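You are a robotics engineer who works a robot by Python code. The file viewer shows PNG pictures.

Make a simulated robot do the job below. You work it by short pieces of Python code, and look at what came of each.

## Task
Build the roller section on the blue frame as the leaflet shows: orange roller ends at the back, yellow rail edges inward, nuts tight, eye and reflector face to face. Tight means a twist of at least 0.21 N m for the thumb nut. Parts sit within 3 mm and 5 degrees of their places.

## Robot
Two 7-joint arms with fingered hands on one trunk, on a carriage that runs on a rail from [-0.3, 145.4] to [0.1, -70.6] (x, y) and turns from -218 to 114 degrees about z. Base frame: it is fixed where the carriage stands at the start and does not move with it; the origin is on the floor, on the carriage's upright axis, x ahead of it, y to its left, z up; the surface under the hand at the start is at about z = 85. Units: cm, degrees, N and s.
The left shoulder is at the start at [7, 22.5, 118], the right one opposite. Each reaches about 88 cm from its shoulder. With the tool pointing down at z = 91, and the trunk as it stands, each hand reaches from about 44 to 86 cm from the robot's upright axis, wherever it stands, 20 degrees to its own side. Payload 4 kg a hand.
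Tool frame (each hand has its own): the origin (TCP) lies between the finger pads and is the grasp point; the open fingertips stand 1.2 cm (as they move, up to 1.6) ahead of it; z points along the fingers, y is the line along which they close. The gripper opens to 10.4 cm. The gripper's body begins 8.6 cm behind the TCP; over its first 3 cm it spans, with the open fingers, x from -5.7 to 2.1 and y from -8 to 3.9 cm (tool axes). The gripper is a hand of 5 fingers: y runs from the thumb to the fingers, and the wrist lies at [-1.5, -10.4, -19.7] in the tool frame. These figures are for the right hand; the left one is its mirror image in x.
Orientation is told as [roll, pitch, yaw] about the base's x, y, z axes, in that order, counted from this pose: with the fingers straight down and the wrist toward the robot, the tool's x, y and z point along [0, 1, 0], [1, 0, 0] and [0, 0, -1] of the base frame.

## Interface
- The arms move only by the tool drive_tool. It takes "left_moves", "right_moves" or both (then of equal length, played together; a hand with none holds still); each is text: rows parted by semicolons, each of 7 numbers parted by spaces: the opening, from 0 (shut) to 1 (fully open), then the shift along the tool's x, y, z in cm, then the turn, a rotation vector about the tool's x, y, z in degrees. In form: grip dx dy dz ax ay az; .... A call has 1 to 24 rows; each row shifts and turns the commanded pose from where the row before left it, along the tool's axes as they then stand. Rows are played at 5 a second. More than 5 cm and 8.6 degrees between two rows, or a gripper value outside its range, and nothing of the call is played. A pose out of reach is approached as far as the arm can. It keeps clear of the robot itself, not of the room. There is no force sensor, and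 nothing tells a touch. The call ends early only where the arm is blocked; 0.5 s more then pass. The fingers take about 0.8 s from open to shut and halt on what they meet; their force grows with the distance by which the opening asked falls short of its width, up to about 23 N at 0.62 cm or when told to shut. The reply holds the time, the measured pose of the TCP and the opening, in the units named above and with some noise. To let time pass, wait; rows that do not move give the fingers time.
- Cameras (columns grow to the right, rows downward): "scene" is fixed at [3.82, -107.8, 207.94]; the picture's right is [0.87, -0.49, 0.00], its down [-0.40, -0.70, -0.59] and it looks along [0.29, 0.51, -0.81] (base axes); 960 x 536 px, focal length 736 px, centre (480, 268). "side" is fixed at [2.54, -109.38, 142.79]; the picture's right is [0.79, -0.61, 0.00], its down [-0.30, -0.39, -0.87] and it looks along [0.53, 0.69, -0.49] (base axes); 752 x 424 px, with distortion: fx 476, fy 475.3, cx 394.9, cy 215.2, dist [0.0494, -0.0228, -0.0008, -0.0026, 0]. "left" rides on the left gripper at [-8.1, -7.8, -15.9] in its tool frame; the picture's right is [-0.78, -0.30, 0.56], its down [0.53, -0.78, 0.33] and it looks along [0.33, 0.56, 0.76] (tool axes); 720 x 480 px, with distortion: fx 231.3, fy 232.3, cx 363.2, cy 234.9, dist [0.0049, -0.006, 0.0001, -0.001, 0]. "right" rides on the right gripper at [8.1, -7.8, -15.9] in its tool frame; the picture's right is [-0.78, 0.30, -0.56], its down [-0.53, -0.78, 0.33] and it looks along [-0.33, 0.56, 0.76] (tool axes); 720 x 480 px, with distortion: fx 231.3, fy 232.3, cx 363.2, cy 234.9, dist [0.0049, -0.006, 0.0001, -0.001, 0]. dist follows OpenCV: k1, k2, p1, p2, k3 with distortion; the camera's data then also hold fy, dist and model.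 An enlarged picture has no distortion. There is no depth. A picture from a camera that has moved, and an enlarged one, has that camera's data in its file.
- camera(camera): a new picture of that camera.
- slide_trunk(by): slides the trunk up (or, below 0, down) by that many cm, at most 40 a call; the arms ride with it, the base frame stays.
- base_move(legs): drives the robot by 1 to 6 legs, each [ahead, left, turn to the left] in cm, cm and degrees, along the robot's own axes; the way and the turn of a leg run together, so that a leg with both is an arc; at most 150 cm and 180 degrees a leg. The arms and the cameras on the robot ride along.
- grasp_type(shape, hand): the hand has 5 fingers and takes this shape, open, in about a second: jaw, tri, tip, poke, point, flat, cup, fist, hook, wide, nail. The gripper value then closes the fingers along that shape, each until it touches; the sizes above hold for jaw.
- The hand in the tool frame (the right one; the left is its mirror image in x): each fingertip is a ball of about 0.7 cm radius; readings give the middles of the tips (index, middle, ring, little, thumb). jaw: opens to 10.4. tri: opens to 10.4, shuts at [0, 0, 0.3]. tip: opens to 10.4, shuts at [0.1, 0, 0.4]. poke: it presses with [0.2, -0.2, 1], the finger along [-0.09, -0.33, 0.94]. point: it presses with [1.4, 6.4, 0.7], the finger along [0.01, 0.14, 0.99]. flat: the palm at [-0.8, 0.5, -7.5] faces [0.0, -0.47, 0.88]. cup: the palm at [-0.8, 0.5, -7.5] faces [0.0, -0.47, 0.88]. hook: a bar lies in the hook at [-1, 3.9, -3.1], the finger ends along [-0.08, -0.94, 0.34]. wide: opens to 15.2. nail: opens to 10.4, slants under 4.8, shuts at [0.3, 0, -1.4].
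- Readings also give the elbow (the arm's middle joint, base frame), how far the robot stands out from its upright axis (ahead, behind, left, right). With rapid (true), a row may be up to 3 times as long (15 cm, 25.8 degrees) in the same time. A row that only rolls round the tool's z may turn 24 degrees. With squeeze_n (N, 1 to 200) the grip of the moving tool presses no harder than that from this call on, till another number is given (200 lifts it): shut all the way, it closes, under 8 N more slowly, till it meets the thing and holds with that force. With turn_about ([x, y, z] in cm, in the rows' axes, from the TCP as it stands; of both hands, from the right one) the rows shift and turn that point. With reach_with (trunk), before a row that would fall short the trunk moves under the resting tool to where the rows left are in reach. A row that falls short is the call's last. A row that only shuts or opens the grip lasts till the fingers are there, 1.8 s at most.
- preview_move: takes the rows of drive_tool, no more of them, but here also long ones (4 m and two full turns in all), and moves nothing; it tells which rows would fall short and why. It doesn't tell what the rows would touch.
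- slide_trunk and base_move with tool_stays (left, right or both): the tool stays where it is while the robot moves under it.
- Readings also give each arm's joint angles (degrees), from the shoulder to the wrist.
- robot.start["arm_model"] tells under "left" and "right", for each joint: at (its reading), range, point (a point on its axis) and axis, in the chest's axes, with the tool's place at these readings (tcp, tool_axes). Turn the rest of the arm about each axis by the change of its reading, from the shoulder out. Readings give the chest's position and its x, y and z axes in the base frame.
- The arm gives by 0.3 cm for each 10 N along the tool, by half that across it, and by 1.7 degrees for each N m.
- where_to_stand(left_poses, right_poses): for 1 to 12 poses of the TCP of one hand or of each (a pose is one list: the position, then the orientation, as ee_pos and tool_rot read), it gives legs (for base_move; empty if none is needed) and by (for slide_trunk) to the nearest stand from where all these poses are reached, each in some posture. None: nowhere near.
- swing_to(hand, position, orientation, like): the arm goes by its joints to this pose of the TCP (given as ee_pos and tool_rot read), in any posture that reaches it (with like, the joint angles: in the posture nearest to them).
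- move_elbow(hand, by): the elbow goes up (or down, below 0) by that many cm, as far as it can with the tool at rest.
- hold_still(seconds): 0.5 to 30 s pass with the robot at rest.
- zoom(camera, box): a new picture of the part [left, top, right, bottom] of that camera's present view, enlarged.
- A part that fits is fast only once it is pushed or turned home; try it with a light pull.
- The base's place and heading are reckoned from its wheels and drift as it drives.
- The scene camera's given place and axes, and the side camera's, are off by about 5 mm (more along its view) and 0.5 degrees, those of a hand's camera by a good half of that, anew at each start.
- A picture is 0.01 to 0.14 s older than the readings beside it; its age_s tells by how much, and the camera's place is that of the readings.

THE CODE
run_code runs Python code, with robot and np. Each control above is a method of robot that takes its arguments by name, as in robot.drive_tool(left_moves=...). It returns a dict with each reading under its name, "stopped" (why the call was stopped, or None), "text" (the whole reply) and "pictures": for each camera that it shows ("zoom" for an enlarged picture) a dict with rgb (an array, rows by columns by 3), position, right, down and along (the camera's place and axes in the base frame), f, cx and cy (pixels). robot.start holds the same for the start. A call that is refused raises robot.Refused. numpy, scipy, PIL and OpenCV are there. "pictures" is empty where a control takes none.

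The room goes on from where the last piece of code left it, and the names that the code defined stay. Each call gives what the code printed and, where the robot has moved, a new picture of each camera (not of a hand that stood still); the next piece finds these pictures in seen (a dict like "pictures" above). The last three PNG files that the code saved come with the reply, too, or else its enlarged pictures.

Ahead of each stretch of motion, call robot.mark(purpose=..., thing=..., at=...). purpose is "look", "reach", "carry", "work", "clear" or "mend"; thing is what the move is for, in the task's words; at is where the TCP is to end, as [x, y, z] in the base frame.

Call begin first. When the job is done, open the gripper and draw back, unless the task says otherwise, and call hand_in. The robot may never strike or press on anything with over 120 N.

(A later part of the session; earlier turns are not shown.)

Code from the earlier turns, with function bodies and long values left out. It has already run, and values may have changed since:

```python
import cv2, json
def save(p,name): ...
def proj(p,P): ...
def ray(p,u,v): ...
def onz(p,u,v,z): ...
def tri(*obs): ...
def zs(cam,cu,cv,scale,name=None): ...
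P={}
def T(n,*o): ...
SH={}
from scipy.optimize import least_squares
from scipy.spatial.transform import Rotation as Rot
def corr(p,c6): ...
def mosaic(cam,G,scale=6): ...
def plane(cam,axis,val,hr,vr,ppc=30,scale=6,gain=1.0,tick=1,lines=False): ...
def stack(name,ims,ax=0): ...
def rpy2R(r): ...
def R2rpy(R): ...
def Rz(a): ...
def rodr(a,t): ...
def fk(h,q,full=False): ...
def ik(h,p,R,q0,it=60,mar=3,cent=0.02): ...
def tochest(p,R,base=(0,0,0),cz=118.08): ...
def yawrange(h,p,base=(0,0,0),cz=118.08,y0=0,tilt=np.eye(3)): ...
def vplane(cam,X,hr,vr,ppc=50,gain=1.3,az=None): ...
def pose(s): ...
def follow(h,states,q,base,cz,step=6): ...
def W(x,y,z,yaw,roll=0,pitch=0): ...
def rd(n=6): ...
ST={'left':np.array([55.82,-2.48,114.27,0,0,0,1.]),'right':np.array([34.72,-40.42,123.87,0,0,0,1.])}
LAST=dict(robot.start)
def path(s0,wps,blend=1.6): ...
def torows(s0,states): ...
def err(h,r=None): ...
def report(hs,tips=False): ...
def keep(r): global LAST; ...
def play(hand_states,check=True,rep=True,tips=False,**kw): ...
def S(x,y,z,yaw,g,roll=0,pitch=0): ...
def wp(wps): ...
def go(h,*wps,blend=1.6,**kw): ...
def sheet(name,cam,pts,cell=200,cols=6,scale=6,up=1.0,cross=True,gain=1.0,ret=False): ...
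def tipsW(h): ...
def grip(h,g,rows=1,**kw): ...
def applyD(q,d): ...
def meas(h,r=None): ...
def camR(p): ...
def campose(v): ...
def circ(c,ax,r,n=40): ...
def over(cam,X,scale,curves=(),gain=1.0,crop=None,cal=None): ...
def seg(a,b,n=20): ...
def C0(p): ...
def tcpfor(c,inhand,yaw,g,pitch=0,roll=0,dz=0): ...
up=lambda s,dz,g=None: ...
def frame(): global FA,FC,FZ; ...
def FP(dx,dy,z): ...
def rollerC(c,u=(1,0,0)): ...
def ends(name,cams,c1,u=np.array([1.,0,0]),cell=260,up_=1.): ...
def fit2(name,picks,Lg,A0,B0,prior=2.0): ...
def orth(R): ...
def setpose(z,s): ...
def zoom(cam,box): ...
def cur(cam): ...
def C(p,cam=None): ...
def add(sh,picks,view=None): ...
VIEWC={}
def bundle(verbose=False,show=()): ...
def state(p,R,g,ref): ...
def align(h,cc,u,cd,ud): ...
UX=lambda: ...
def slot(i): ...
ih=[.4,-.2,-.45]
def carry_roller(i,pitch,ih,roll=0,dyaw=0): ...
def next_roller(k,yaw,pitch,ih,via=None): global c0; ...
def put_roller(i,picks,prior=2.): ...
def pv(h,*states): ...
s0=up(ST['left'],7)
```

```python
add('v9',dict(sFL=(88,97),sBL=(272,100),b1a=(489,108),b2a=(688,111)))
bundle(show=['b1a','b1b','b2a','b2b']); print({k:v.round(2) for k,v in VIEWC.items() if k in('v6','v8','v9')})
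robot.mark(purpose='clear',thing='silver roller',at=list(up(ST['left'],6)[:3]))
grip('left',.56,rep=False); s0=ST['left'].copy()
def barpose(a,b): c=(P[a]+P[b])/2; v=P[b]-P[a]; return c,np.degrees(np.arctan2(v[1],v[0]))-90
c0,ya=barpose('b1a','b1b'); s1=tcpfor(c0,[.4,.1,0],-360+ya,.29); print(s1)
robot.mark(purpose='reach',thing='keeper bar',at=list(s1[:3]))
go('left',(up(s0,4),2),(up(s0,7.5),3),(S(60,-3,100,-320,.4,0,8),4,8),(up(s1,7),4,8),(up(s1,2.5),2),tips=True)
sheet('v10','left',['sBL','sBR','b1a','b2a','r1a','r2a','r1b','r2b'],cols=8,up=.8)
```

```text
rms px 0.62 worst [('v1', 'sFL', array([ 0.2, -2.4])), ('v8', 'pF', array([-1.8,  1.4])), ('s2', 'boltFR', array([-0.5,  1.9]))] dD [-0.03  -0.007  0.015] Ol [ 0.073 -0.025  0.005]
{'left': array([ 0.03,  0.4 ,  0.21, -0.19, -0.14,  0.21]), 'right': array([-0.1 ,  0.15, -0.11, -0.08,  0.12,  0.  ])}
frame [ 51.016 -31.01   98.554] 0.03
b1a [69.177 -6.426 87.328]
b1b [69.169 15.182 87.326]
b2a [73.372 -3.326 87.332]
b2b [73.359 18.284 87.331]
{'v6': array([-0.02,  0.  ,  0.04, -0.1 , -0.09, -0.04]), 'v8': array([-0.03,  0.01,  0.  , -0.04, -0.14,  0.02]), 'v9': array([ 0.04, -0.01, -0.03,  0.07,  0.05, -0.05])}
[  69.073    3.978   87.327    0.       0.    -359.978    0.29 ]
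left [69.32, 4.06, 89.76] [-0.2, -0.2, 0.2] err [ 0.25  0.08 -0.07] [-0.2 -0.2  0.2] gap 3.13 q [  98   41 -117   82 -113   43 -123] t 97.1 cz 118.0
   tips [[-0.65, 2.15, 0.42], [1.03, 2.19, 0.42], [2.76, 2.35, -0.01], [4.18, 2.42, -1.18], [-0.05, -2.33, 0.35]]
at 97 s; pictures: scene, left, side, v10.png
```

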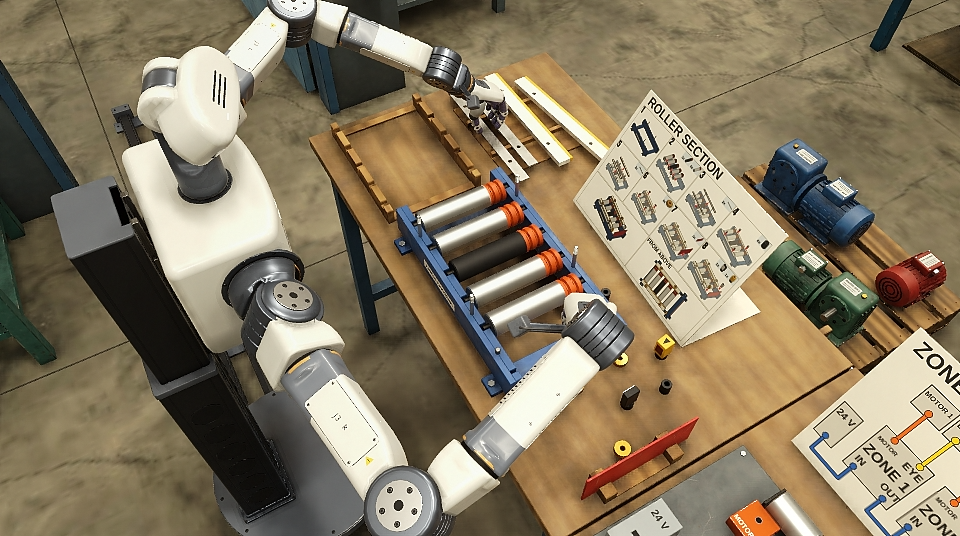

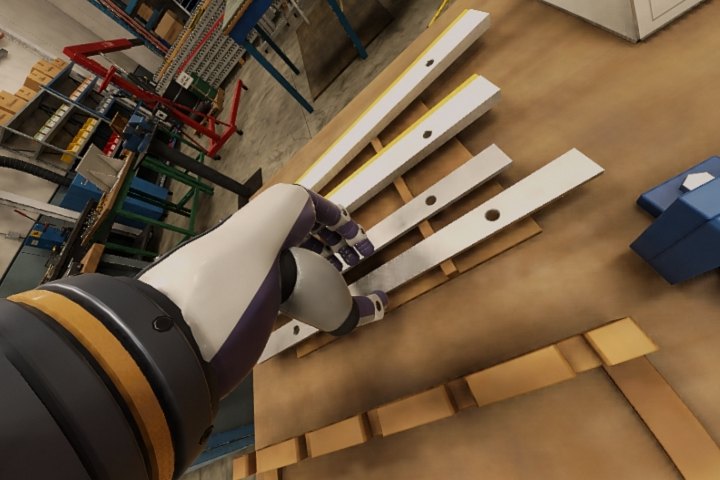

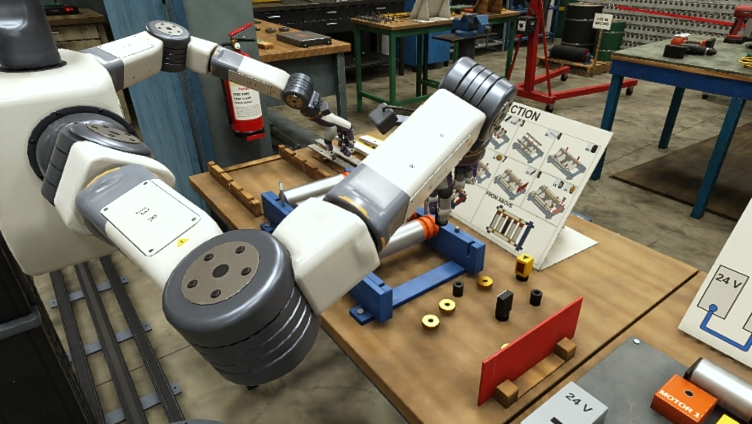

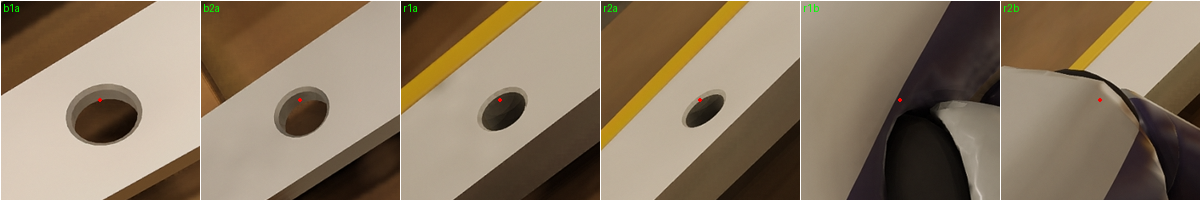

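```python
def tipsW(h):
    p,R=pose(ST[h]); return np.array(LAST[h+'_fingertips'])@R.T+p
tw=tipsW('left'); pc=C(cur('left')); ps_=C(cur('scene'))
def ball(t,pc,r=.7): return [circ(t,t-pc['position'],r,30),[t]]
im1=over('left',(tw[0]+tw[4])/2,6,sum([ball(t,pc) for t in tw[[0,1,4]]],[]),gain=1.8)
im2=over('scene',(tw[0]+tw[4])/2,6,sum([ball(t,ps_) for t in tw],[]),gain=1.5,crop=(240,240))
pd_=C(cur('side'));im3=over('side',(tw[0]+tw[4])/2,6,sum([ball(t,pd_) for t in tw],[]),gain=1.5,crop=(200,240))
stack('o1',[im1,cv2.resize(im2,None,fx=2,fy=2),cv2.resize(im3,None,fx=2,fy=2)],1)
sheet('v10b','left',['b1b'],up=1)
```

```text
at 97 s; pictures: o1.png, v10b.png
```

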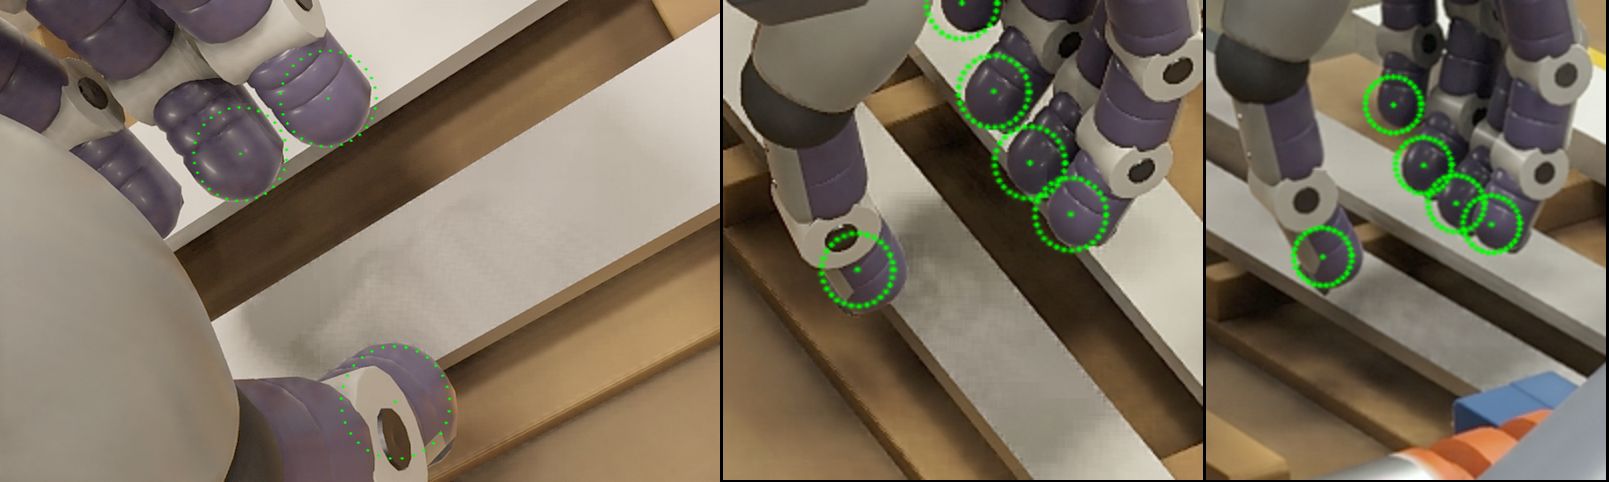

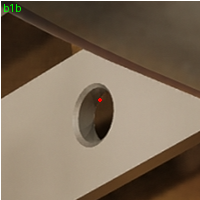

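```python
def locate(h,obs,st=.2,sr=.15,apply=True):
    """obs: list of (sheetname, {landmark:(u,v)}); refines ST[h] from the hand camera"""
    L=[(SH[sh]['cells'][k],P[k],uv) for sh,d_ in obs for k,uv in d_.items()]
    p,R=pose(ST[h])
    def mk(x): return state(p+x[:3],Rot.from_rotvec(np.radians(x[3:])).as_matrix()@R,ST[h][6],ST[h])
    def res(x,raw=False):
        s=mk(x); r=np.concatenate([proj(C(setpose(dict(c_),s)),X)-uv for c_,X,uv in L])
        sig=np.repeat([np.hypot(1.2,.03*c_['f']/np.linalg.norm(X-c_['position'])) for c_,X,uv in L],2)
        return r if raw else np.concatenate([r/sig,x[:3]/st,x[3:]/sr])
    s=least_squares(res,np.zeros(6)); print('locate',h,s.x.round(2),'res',res(s.x,True).round(0))
    if apply:
        ST[h]=mk(s.x)
        for sh,d_ in obs:
            for c_ in SH[sh]['cells'].values(): setpose(c_,ST[h])
    return s.x
locate('left',[('v10',dict(b1a=(104,115),b2a=(301,111),r1a=(503,109),r2a=(704,108))),('v10b',dict(b1b=(93,114)))])
go('left',(up(s1,1.5),1),(up(s1,.03),.8),tips=True)
if abs(err('left')[0]).max()<.3: grip('left',0,tips=True)
stack('o1',[over('left',c0,4,gain=1.5),over('side',c0,6)],1)
```

```text
locate left [ 0.23 -0.09 -0.05 -0.16 -0.12  0.11] res [-0. -0.  1.  1. -1.  0. -1. -1.  1.  0.]
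left [68.89, 4.2, 87.58] [0.1, 0.0, -0.3] err [-0.18  0.22  0.22] [ 0.1 -0.  -0.3] gap 3.12 q [  95   41 -118   81 -115   41 -123] t 98.4 cz 117.98
   tips [[-0.65, 2.15, 0.42], [1.09, 2.1, 0.34], [2.76, 2.35, -0.01], [4.18, 2.42, -1.18], [-0.05, -2.33, 0.35]]
left [68.98, 4.07, 87.44] [0.2, 0.0, -0.3] err [-0.09  0.09  0.08] [ 0.2 -0.  -0.3] gap 2.05 q [  95   41 -118   81 -116   41 -122] t 99.3 cz 117.9
   tips [[-0.61, 1.61, 0.42], [1.06, 1.61, 0.3], [2.65, 1.55, 0.02], [4.21, 1.36, -1.21], [-0.11, -1.68, 0.27]]
at 99 s; pictures: scene, left, side, o1.png
```

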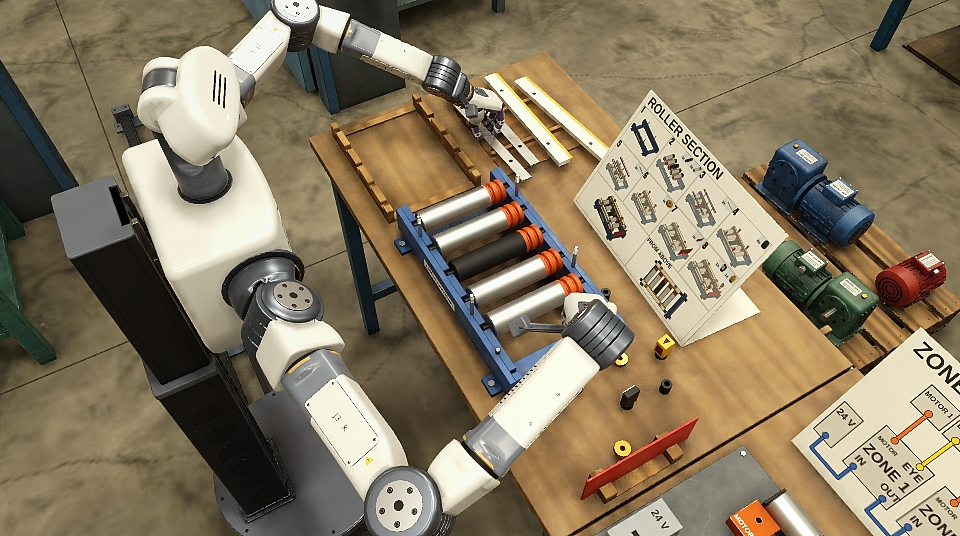

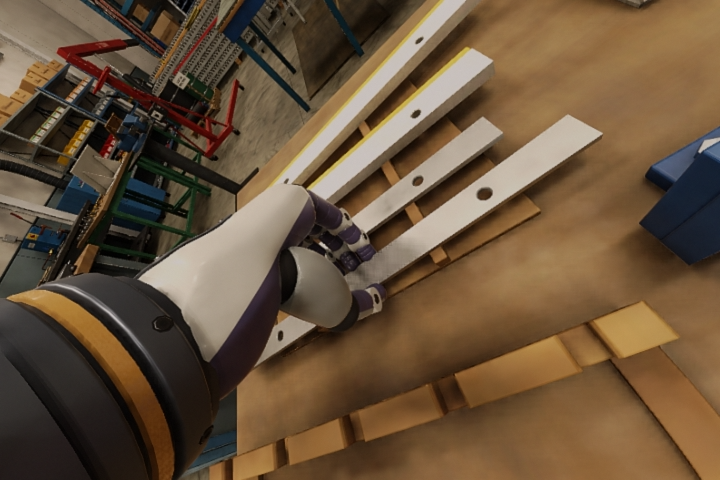

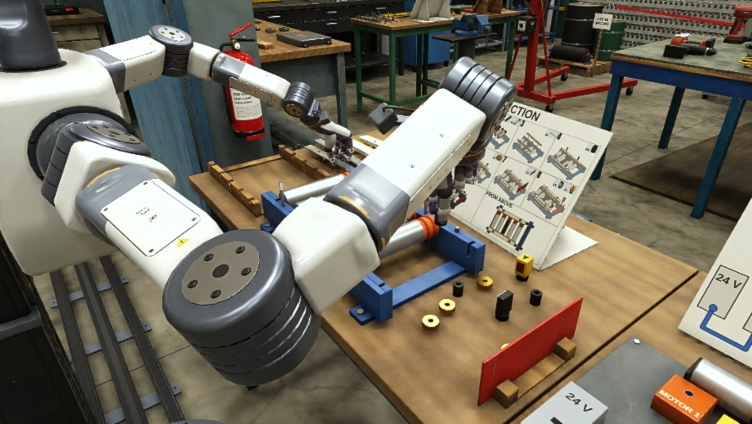

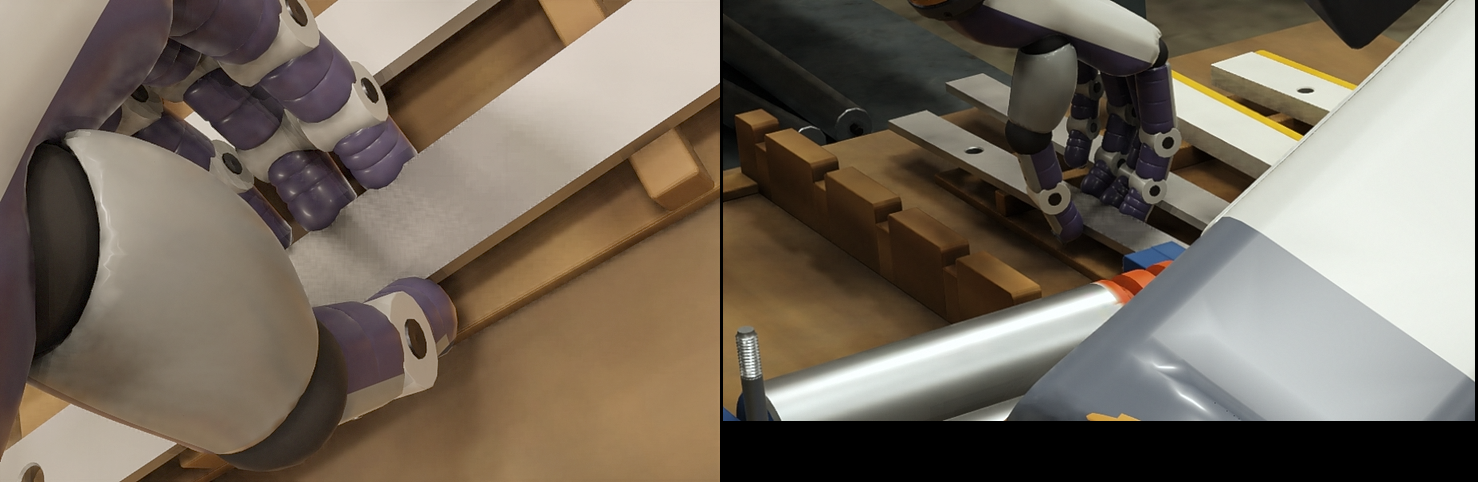

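```python
s0=ST['left'].copy(); SB=(P['sBL']+P['sBR'])/2; SF=(P['sFL']+P['sFR'])/2
sh=tcpfor(SB+[0,0,2.2],[.4,0,0],-360+FA,0)
robot.mark(purpose='carry',thing='keeper bar',at=[sh[0],sh[1],95.3])
go('left',(up(s0,1.5),.8),(up(s0,4),2),tips=True)
if LAST['left_finger_gap']>1.5:
    go('left',(S(68,3,102.5,-360,0),3.5),(up(sh,2),4),(sh,1.5),tips=True)
    def holes(name,cams,A,B,cell=220,ups={}):
        ims=[sheet(name+cm,cm,{'F':A,'B':B},cell=cell,ret=True,gain=1.2,up=ups.get(cm,.8 if cm=='left' else 1.3)) for cm in cams]; off=0
        for cm,im in zip(cams,ims):
            for zz in SH[name+cm]['cells'].values(): zz['cx']+=off
            off+=im.shape[1]+3
        stack(name,ims,1)
    A0,B0=P['sBR']+[0,0,2.2],P['sBL']+[0,0,2.2]
    holes('e',['left','right','scene'],A0,B0); sheet('v','left',['sFL','sFR','sBL','sBR','pF','pB','sp4','n3'],cols=8,cell=160,up=.7)
```

```text
left [69.0, 4.06, 91.37] [0.1, 0.0, -0.3] err [-0.07  0.08  0.01] [ 0.1 -0.  -0.3] gap 1.63 q [  99   42 -116   83 -112   45 -125] t 100.7 cz 117.9
   tips [[-0.47, 1.69, 0.42], [1.21, 1.61, 0.39], [2.82, 1.19, -0.08], [4.08, 1.33, -1.21], [-0.01, -1.59, 0.25]]
left [62.21, -31.32, 100.78] [0.2, 0.0, -0.3] err [-0.21  0.09  0.03] [ 0.2 -0.  -0.3] gap 1.68 q [ 106    0 -108   76 -107   68  -98] t 104.2 cz 117.9
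   tips [[-0.47, 1.69, 0.42], [1.14, 1.64, 0.42], [2.81, 1.25, -0.06], [4.08, 1.33, -1.21], [0.0, -1.68, 0.21]]
at 104 s; pictures: scene, left, side, e.png, v.png
```

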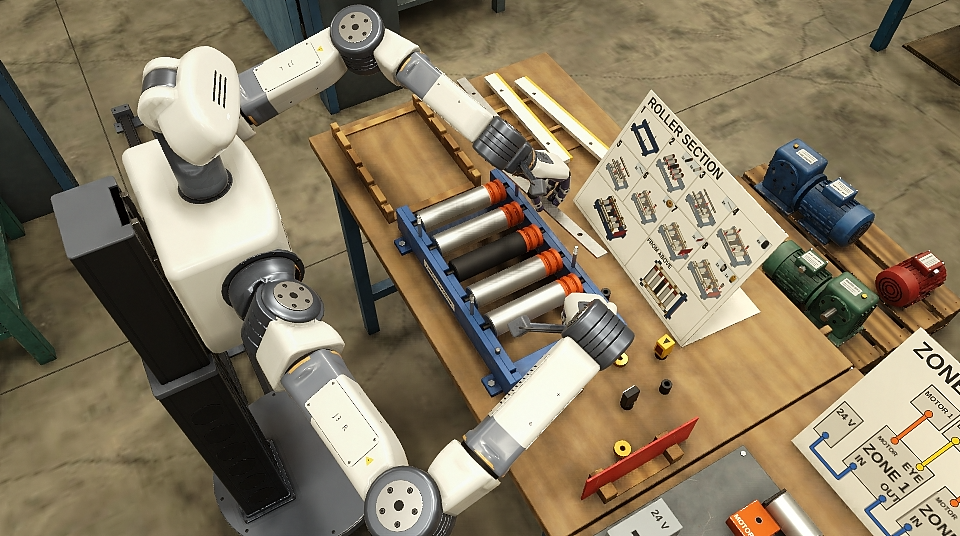

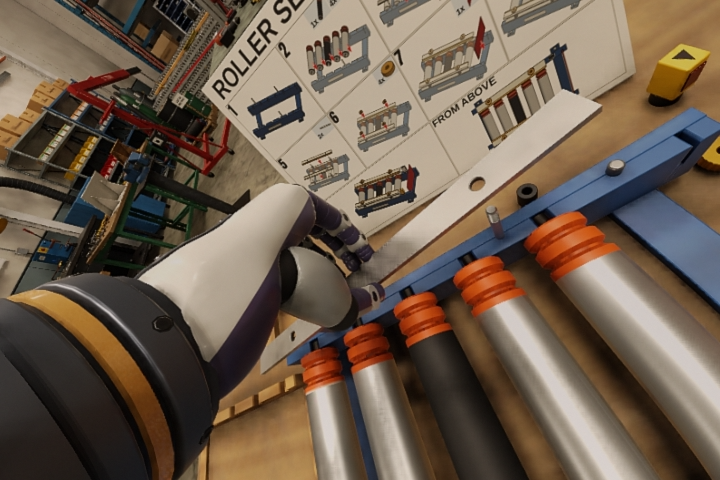

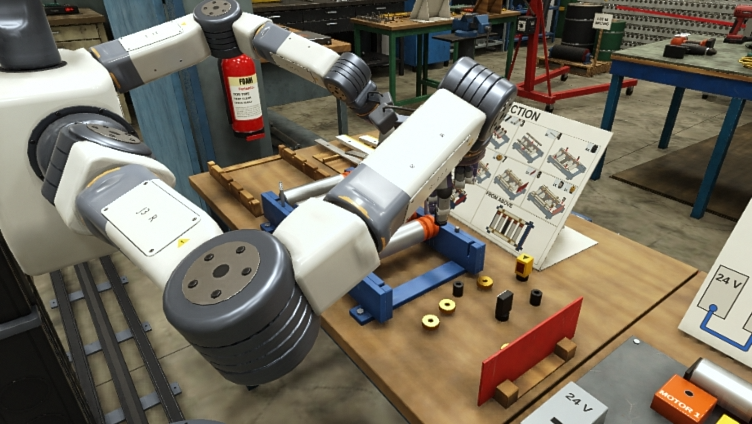

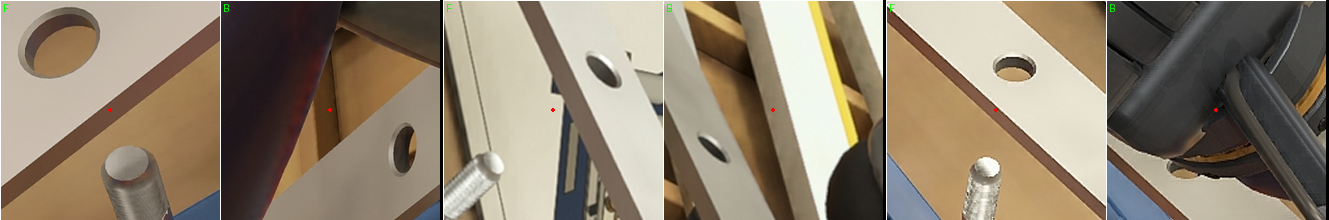

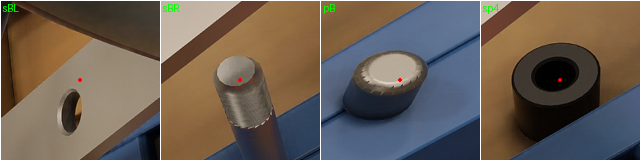

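```python
locate('left',[('v',dict(sBR=(235,71),pB=(393,68),sp4=(556,72)))])
for zz in SH['eleft']['cells'].values(): setpose(zz,ST['left'])
A,B=fit2('e',[('left','F',59,42),('right','F',604,70),('scene','F',1014,67),('left','B',403,149),('right','B',713,149)],21.6,A0,B0)
u=(B-A)/np.linalg.norm(B-A); w_=np.cross(u,[0,0,1.]); w_/=np.linalg.norm(w_); print(u)
holes('c',['left','right','scene'],A-6.55*u-1.2*w_,A-6.55*u+1.2*w_,cell=220)
print(LAST['left_fingertips']); stack('o1',[over('left',ST['left'][:3],5,gain=1.5),over('right',ST['left'][:3],6,gain=1.3)],1)
```

```text
locate left [-0.17  0.03 -0.07  0.08  0.06 -0.11] res [-0. -2.  1.  1. -0.  0.]
F [ 62.81 -41.64 102.04] B [ 61.43 -20.32  99.19] sd [0.03 0.02 0.05 0.04 0.05 0.05] res [ 0. -2. -2.  2. -2. -1. -4. -1. -4.  3.] len 21.56
[-0.064  0.989 -0.132]
[[-0.47, 1.69, 0.42], [1.14, 1.64, 0.42], [2.81, 1.25, -0.06], [4.08, 1.33, -1.21], [0.0, -1.68, 0.21]]
at 104 s; pictures: c.png, o1.png
```

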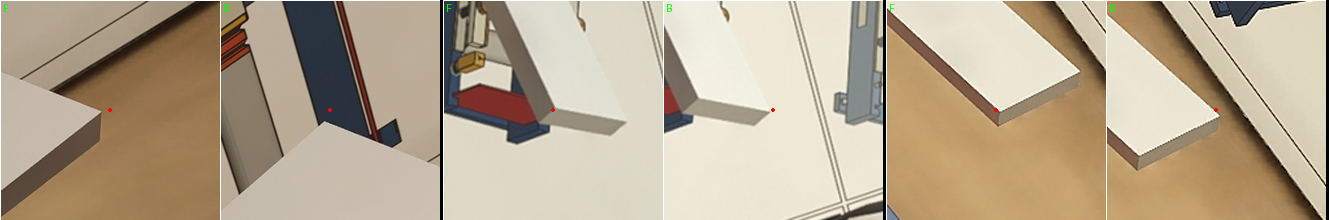

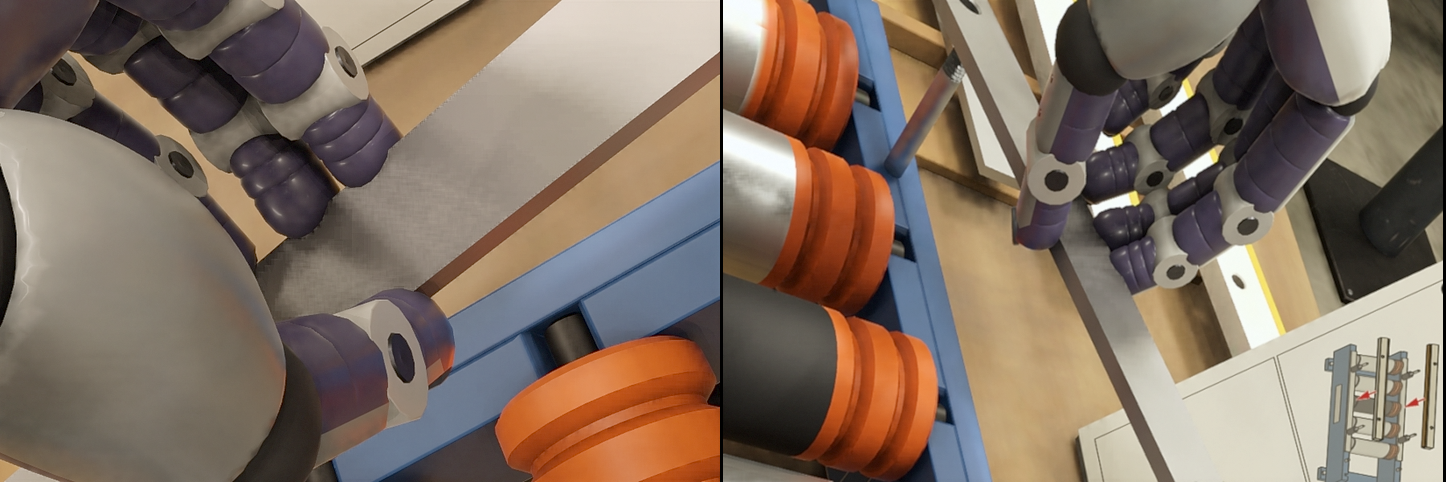

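```python
def fitbody(obs,R0,t0,pr=10.,pt=2.):
    """obs: list of (cam dict, local point, u, v)"""
    L=[(C(c_),np.array(X,float),np.array([u,v],float)) for c_,X,u,v in obs]
    def mk(x): return Rot.from_rotvec(np.radians(x[3:])).as_matrix()@R0,t0+x[:3]
    def res(x,raw=False):
        R,t=mk(x); r=np.concatenate([proj(c_,R@X+t)-uv for c_,X,uv in L])
        sig=np.repeat([np.hypot(1.2,(.02 if c_['cam']==HELD else .05)*c_['f']/np.linalg.norm(t0+R0@X-c_['position'])) for c_,X,uv in L],2)
        return r if raw else np.concatenate([r/sig,x[:3]/pt,x[3:]/pr])
    s=least_squares(res,np.zeros(6)); sd=np.sqrt(np.diag(np.linalg.inv(s.jac.T@s.jac)))
    print('body',s.x.round(2),'sd',sd.round(2),'res',res(s.x,True).round(0)); return mk(s.x)
HELD='left'
cell_=lambda n,cm,k: SH[n+cm]['cells'][k]
HL=np.linalg.norm(P['sBL']-P['sBR'])/2
def barobs(name,picks,loc): return [(cell_(name,cm,k),loc[k],u,v) for cm,k,u,v in picks]
LH={'F':[0,-HL,0],'B':[0,HL,0]}; LC={'F':[-1.2,-17.35,0],'B':[1.2,-17.35,0]}
Rb,tb=fitbody(barobs('e',[('left','F',59,42),('right','F',604,70),('scene','F',1014,67),('left','B',403,149),('right','B',713,149)],LH)+barobs('c',[('left','F',100,112),('right','F',553,108),('scene','F',999,112),('left','B',324,121),('right','B',770,112),('scene','B',1218,116)],LC),Rz(FA),SB+[0,0,2.2])
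def moveobj(h,Ro,to,Rd,td):
    p,R=pose(ST[h]); dR=Rd@Ro.T; return state(np.array(td)+dR@(p-to),dR@R,ST[h][6],ST[h])
def studline(a,b): v=P[a]-P[b]; return Rz(np.degrees(np.arctan2(v[1],v[0]))-90)
RB=studline('sBL','sBR'); sT=moveobj('left',Rb,tb,RB,SB+[0,0,1.1]); print(sT,sT-ST['left'])
go('left',(sT,.6,2.5),tips=True)
A0,B0=P['sBR']+[0,0,1.1],P['sBL']+[0,0,1.1]
holes('e',['left','right','scene'],A0,B0); sheet('v','left',['sBR','pB','sp4','n3'],cols=8,cell=160,up=.7)
```

```text
body [-0.25  0.06 -0.23 -7.59  2.97  3.56] sd [0.02 0.01 0.02 0.08 0.78 0.09] res [-2. -0. -3.  5. -1. -0. -4. -0. -5.  4.  1. -0.  0.  3. -1. -2. -0. -1. -1.  3. -1. -2.]
[  62.466  -31.463   99.757    7.77    -2.649 -363.813    0.   ] [ 0.22  -0.084 -0.929  7.69  -2.713 -3.735  0.   ]
left [62.41, -31.4, 99.87] [7.5, -2.6, -3.7] err [-0.06  0.06  0.11] [-0.3  0.1  0.1] gap 1.68 q [ 103   -2 -106   75 -114   74 -102] t 105.8 cz 118.02
   tips [[-0.47, 1.69, 0.42], [1.14, 1.64, 0.42], [2.81, 1.25, -0.06], [4.08, 1.33, -1.21], [0.0, -1.68, 0.21]]
at 106 s; pictures: scene, left, side, e.png, v.png
```

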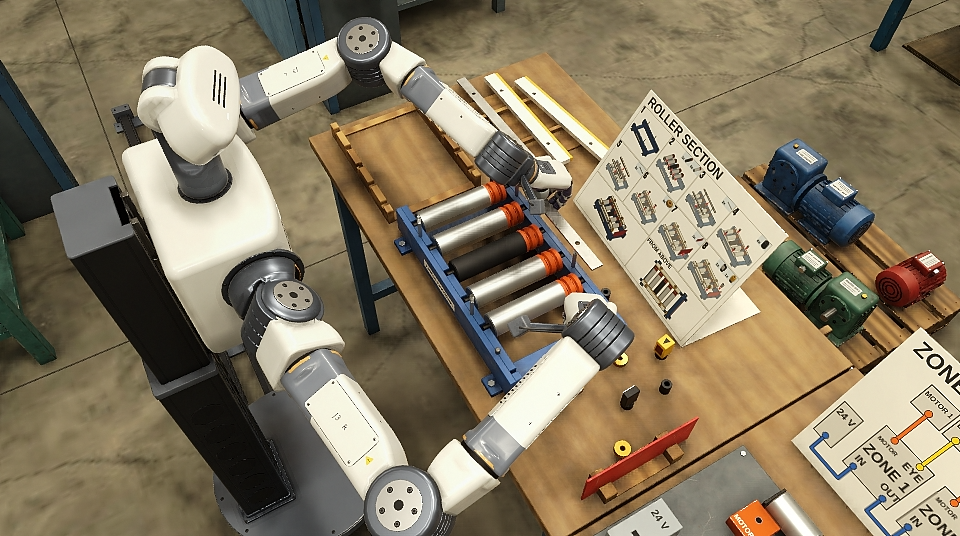

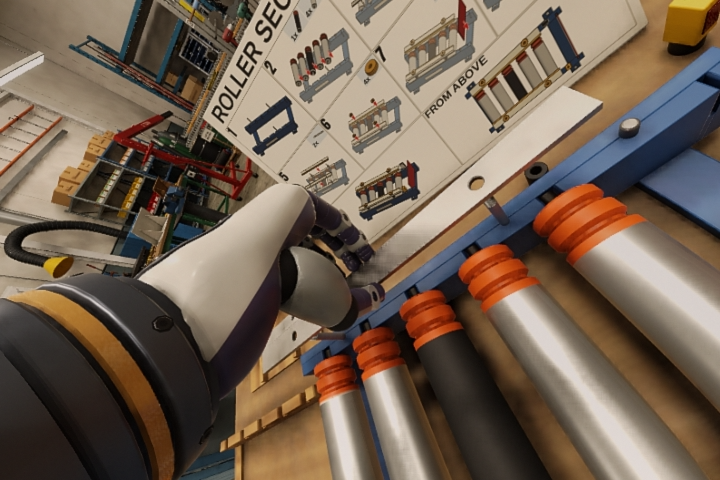

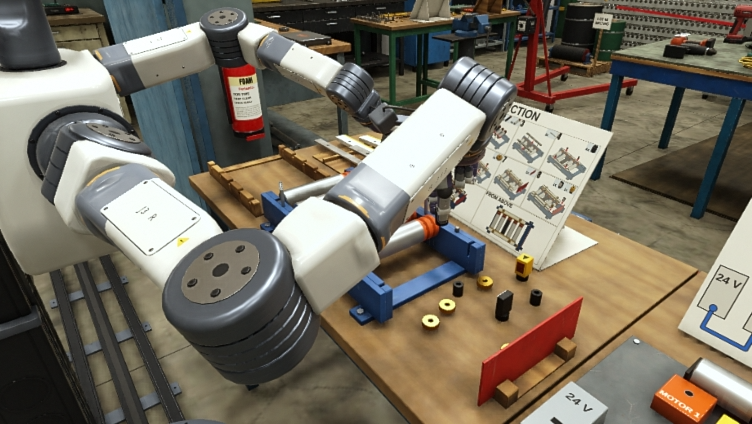

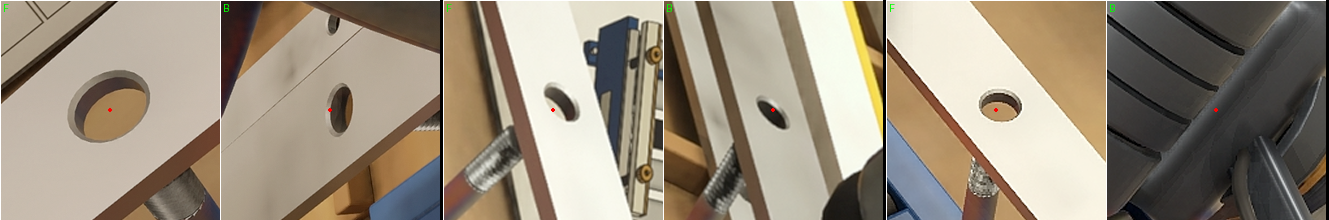

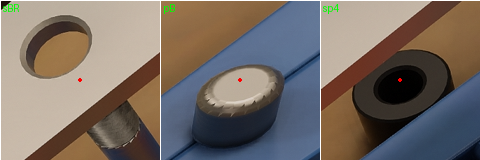

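```python
sheet('vr','right',['sFR','pF','pB','boltFL','boltFR','n1','n2','n4'],cols=8,cell=160,up=1)
```

```text
at 106 s; pictures: vr.png
```

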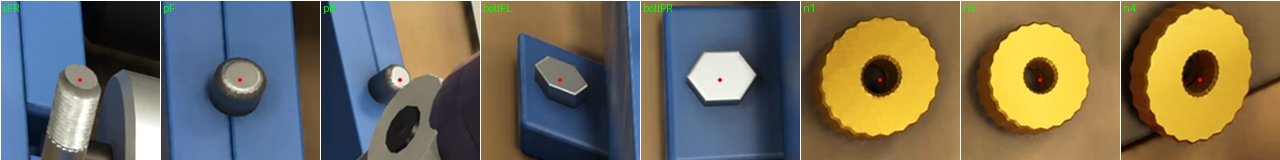

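```python
locate('right',[('vr',dict(sFR=(81,76),pF=(240,74),boltFL=(561,75),boltFR=(722,76),n1=(882,76),n2=(1041,75),n4=(1201,73)))])
locate('left',[('v',dict(pB=(238,85),sp4=(402,85)))],st=.08,sr=.1)
def repose(*names):
    for n in names:
        for zz in SH[n]['cells'].values():
            if zz['cam'] in ST: setpose(zz,ST[zz['cam']])
repose('eleft','eright')
Rb,tb=fitbody(barobs('e',[('left','F',109,106),('right','F',562,103),('scene','F',1000,105),('left','B',340,109),('right','B',772,112)],LH),RB,SB+[0,0,1.1],pr=2)
print([Rb@LH[k]+tb-P[s] for k,s in(('F','sBR'),('B','sBL'))])
sT=moveobj('left',Rb,tb,RB,SB); print(sT-ST['left'])
go('left',(up(sT,.8),.4,1),(up(sT,-.6),.4),tips=True)
A0,B0=P['sBR']+[0,0,-.6],P['sBL']+[0,0,-.6]; holes('e',['left','right','scene'],A0,B0)
```

```text
locate right [-0.02 -0.09 -0.   -0.09  0.06 -0.04] res [-0. -1.  1.  1. -0.  0. -0. -1. -1. -1.  0.  0. -0.  1.]
locate left [ 0.03 -0.04  0.07 -0.02 -0.06  0.  ] res [ 1.  1. -2. -1.]
body [ 0.04 -0.06  0.   -0.88 -0.   -0.  ] sd [0.03 0.02 0.03 0.17 2.   0.13] res [-1. -1. -1. -1. -1.  2.  0.  0.  0. -0.]
[array([ 0.037, -0.056,  1.274]), array([ 0.038, -0.059,  0.935])]
[-0.038  0.055 -1.111  0.876  0.059 -0.04   0.   ]
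left [62.34, -31.23, 98.18] [8.7, -2.5, -3.8] err [-0.12  0.21  0.06] [0.1 0.1 0.1] gap 1.67 q [  96   -2 -100   75 -122   79 -104] t 107.3 cz 118.33
   tips [[-0.6, 1.72, 0.41], [1.22, 1.46, 0.27], [2.75, 0.84, -0.12], [4.08, 1.33, -1.21], [0.0, -1.68, 0.21]]
at 107 s; pictures: scene, left, side, e.png
```

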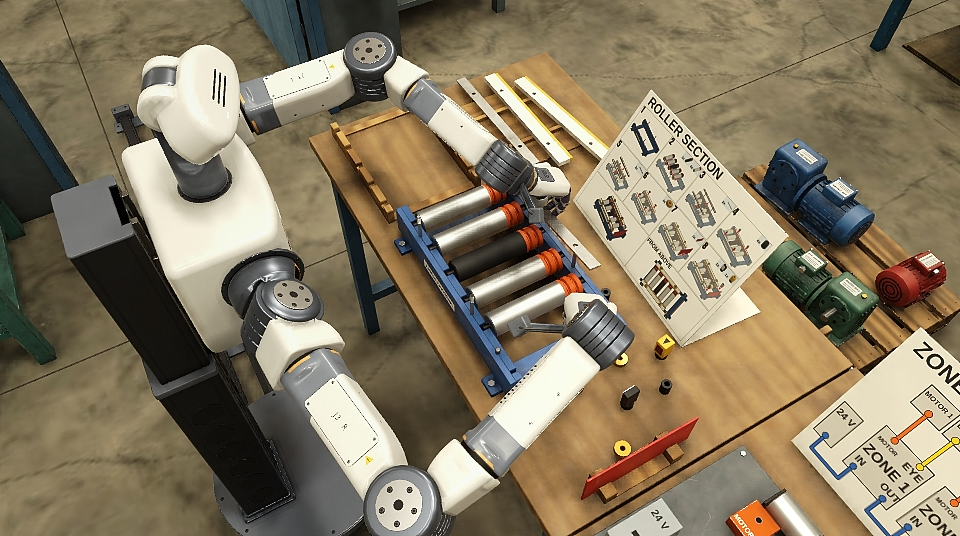

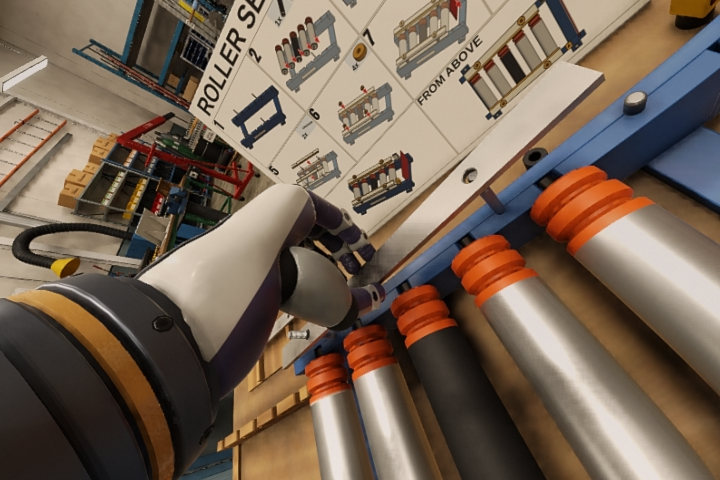

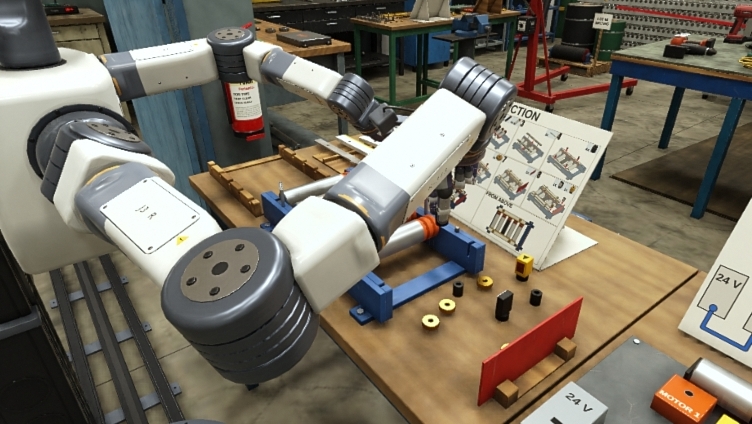

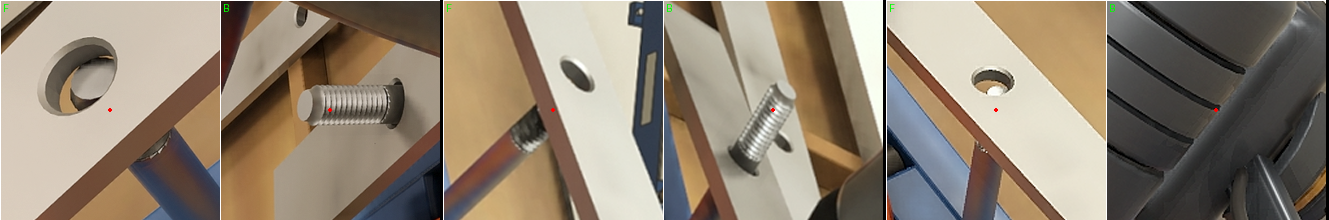

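```python
sheet('v','left',['pB','sp4','sBL'],cols=8,cell=160,up=.7)
Rb,tb=fitbody(barobs('e',[('left','F',77,76),('right','F',577,74),('scene','F',993,80),('left','B',394,103),('right','B',743,159)],LH),RB,SB,pr=6)
print([Rb@LH[k]+tb-P[s] for k,s in(('F','sBR'),('B','sBL'))])
holes('c',['left','right','scene'],Rb@LC['F']+tb,Rb@LC['B']+tb,cell=220)
stack('o1',[over('left',ST['left'][:3],5,gain=1.5),over('right',ST['left'][:3],6,gain=1.3)],1)
```

```text
body [-0.06 -0.03 -0.72 -7.39 -0.   -0.56] sd [0.03 0.02 0.04 0.16 5.99 0.41] res [ 1.  2.  4.  0.  2. -1. -1.  2.  2.  4.]
[array([-0.163,  0.064,  0.67 ]), array([ 0.046, -0.116, -2.116])]
at 107 s; pictures: v.png, c.png, o1.png
```

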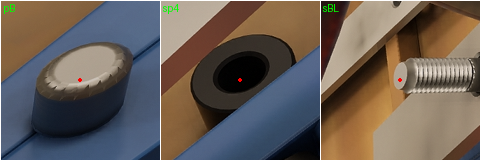

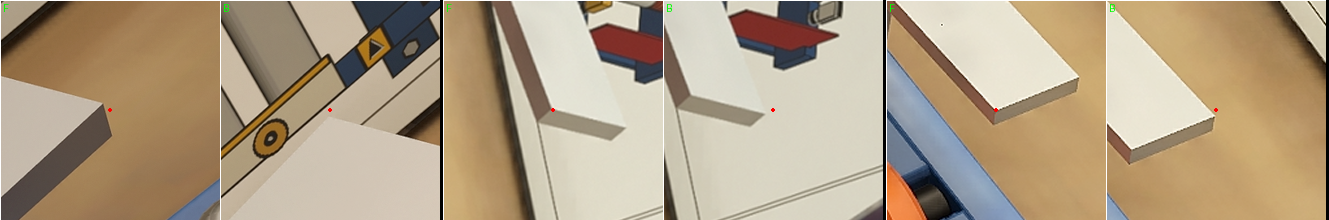

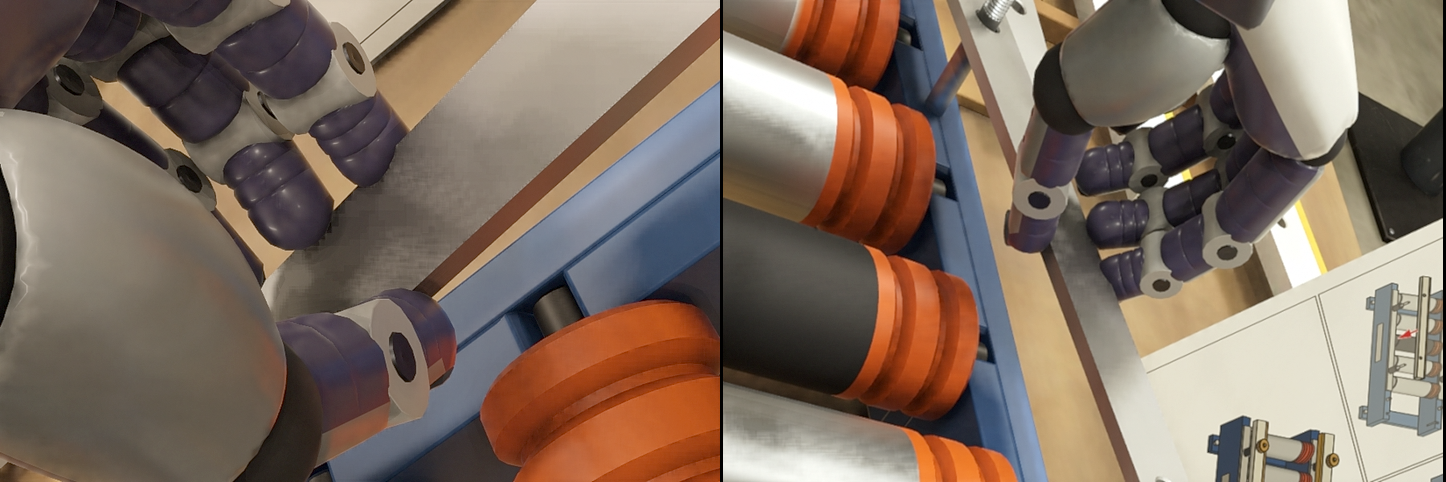

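```python
locate('left',[('v',dict(pB=(82,66),sp4=(241,72),sBL=(402,75)))],st=.15,sr=.15); repose('eleft','cleft')
Rb,tb=fitbody(barobs('e',[('left','F',77,76),('right','F',577,74),('scene','F',993,80),('left','B',394,103),('right','B',743,159)],LH)+barobs('c',[('left','F',103,104),('right','F',551,110),('scene','F',994,110),('right','B',764,115),('scene','B',1214,117)],LC),RB,SB,pr=6)
print([Rb@LH[k]+tb-P[s] for k,s in(('F','sBR'),('B','sBL'))])
def bartarget(R0,mid,zF,zB,dF=(0,0)):
    th=np.degrees(np.arcsin((zB-zF)/(2*HL))); return R0@Rot.from_euler('x',th,degrees=True).as_matrix(),mid+[0,0,(zF+zB)/2]
robot.mark(purpose='mend',thing='keeper bar',at=[62.4,-31.4,98.6])
sT=moveobj('left',Rb,tb,*bartarget(RB,SB,.65,-.45)); print(sT,sT-ST['left'])
go('left',(sT,.3,1.2),tips=True)
holes('e',['left','right','scene'],P['sBR']+[0,0,.65],P['sBL']+[0,0,-.45]); sheet('v','left',['pB','sp4','sBL','sBR'],cols=8,cell=160,up=.7)
```

```text
locate left [-0.09  0.13 -0.04  0.09  0.01 -0.1 ] res [ 0.  1.  0. -0. -0. -0.]
body [-0.09  0.06 -0.81 -7.02  4.74 -0.74] sd [0.02 0.01 0.02 0.09 1.18 0.12] res [ 2. -2. -1.  1. -1.  0. -1.  0. -0.  1. -1.  0. -1. -1. -0. -0. -1. -1. -1. -2.]
[array([-0.171,  0.145,  0.521]), array([-0.   , -0.019, -2.135])]
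[  62.436  -31.402   98.956   13.131   -7.084 -363.463    0.   ] [ 0.065 -0.085  0.882  4.417 -4.45   0.491  0.   ]
left [62.51, -31.34, 98.79] [12.9, -6.9, -3.3] err [ 0.07  0.06 -0.17] [-0.2  0.2  0.1] gap 1.66 q [  94   -3  -96   75 -130   86 -105] t 109.0 cz 118.04
   tips [[-0.6, 1.72, 0.41], [1.22, 1.46, 0.27], [2.75, 0.84, -0.12], [4.08, 1.33, -1.21], [0.0, -1.68, 0.21]]
at 109 s; pictures: scene, left, side, e.png, v.png
```

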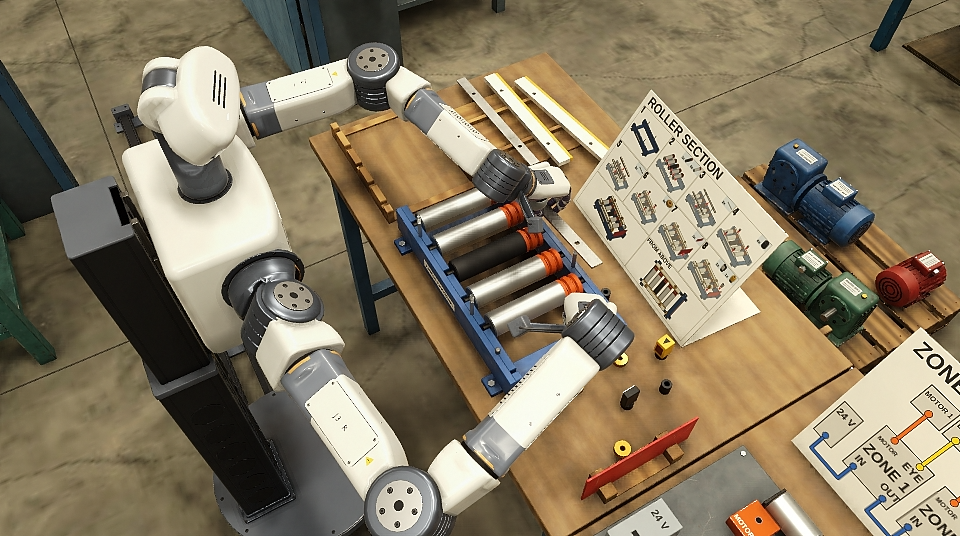

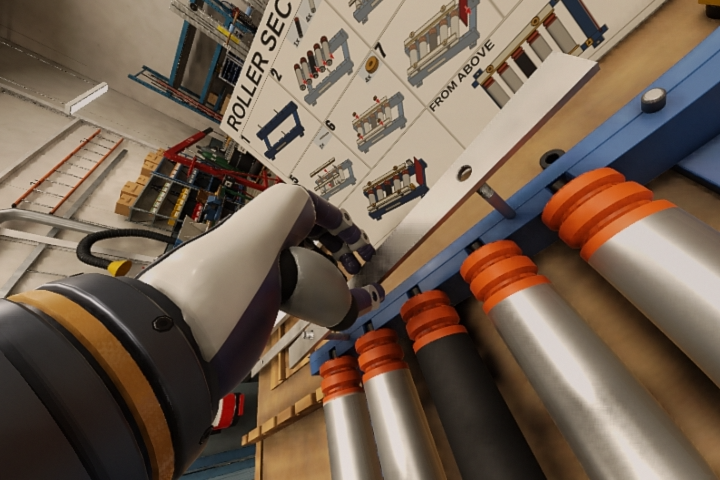

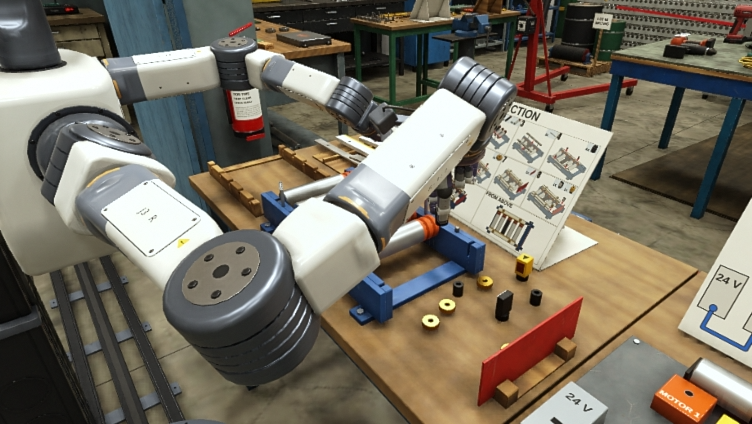

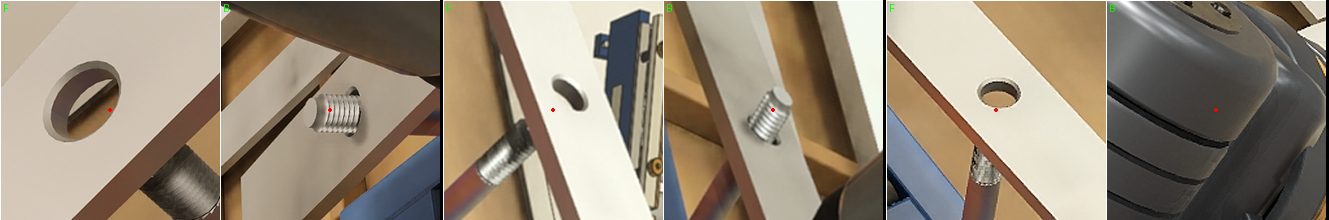

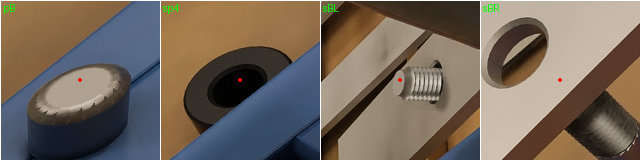

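```python
locate('left',[('v',dict(pB=(77,84),sp4=(238,83),sBL=(398,83)))],st=.15,sr=.15); repose('eleft')
Rb,tb=fitbody(barobs('e',[('left','F',81,101),('right','F',570,93),('scene','F',999,92),('left','B',351,112),('right','B',763,128)],LH),RB,SB,pr=4)
print([Rb@LH[k]+tb-P[s] for k,s in(('F','sBR'),('B','sBL'))])
sA=moveobj('left',Rb,tb,*bartarget(RB,SB,.7,-.7)); sT=moveobj('left',Rb,tb,*bartarget(RB,SB,-.8,-.8)); print(sA-ST['left'],sT-ST['left'])
go('left',(sA,.3,1),(sT,.25,1),tips=True)
holes('e',['left','right','scene'],P['sBR']+[0,0,-.8],P['sBL']+[0,0,-.8])
```

```text
locate left [ 0.04 -0.07 -0.02 -0.01 -0.01 -0.02] res [ 0.  0. -0. -0.  0. -0.]
body [ 0.03  0.03  0.08 -5.75 -0.    0.  ] sd [0.03 0.02 0.04 0.16 3.99 0.25] res [-1. -1. -3.  1. -1.  2. -1.  0.  0.  1.]
[array([0.031, 0.08 , 1.169]), array([ 0.029, -0.028, -1.001])]
[-0.03  -0.036 -0.101  2.041  0.129 -0.254  0.   ] [-0.03  -0.054 -0.934  5.776  0.388 -0.698  0.   ]
left [62.29, -31.57, 98.14] [18.7, -6.8, -3.9] err [-0.16 -0.05  0.14] [-0.2 -0.1  0.3] gap 1.62 q [  91   -7  -96   71 -134   89 -109] t 110.9 cz 118.09
   tips [[-0.6, 1.72, 0.41], [1.14, 1.42, 0.27], [2.75, 0.84, -0.12], [4.08, 1.33, -1.21], [0.0, -1.68, 0.21]]
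at 111 s; pictures: scene, left, side, e.png
```

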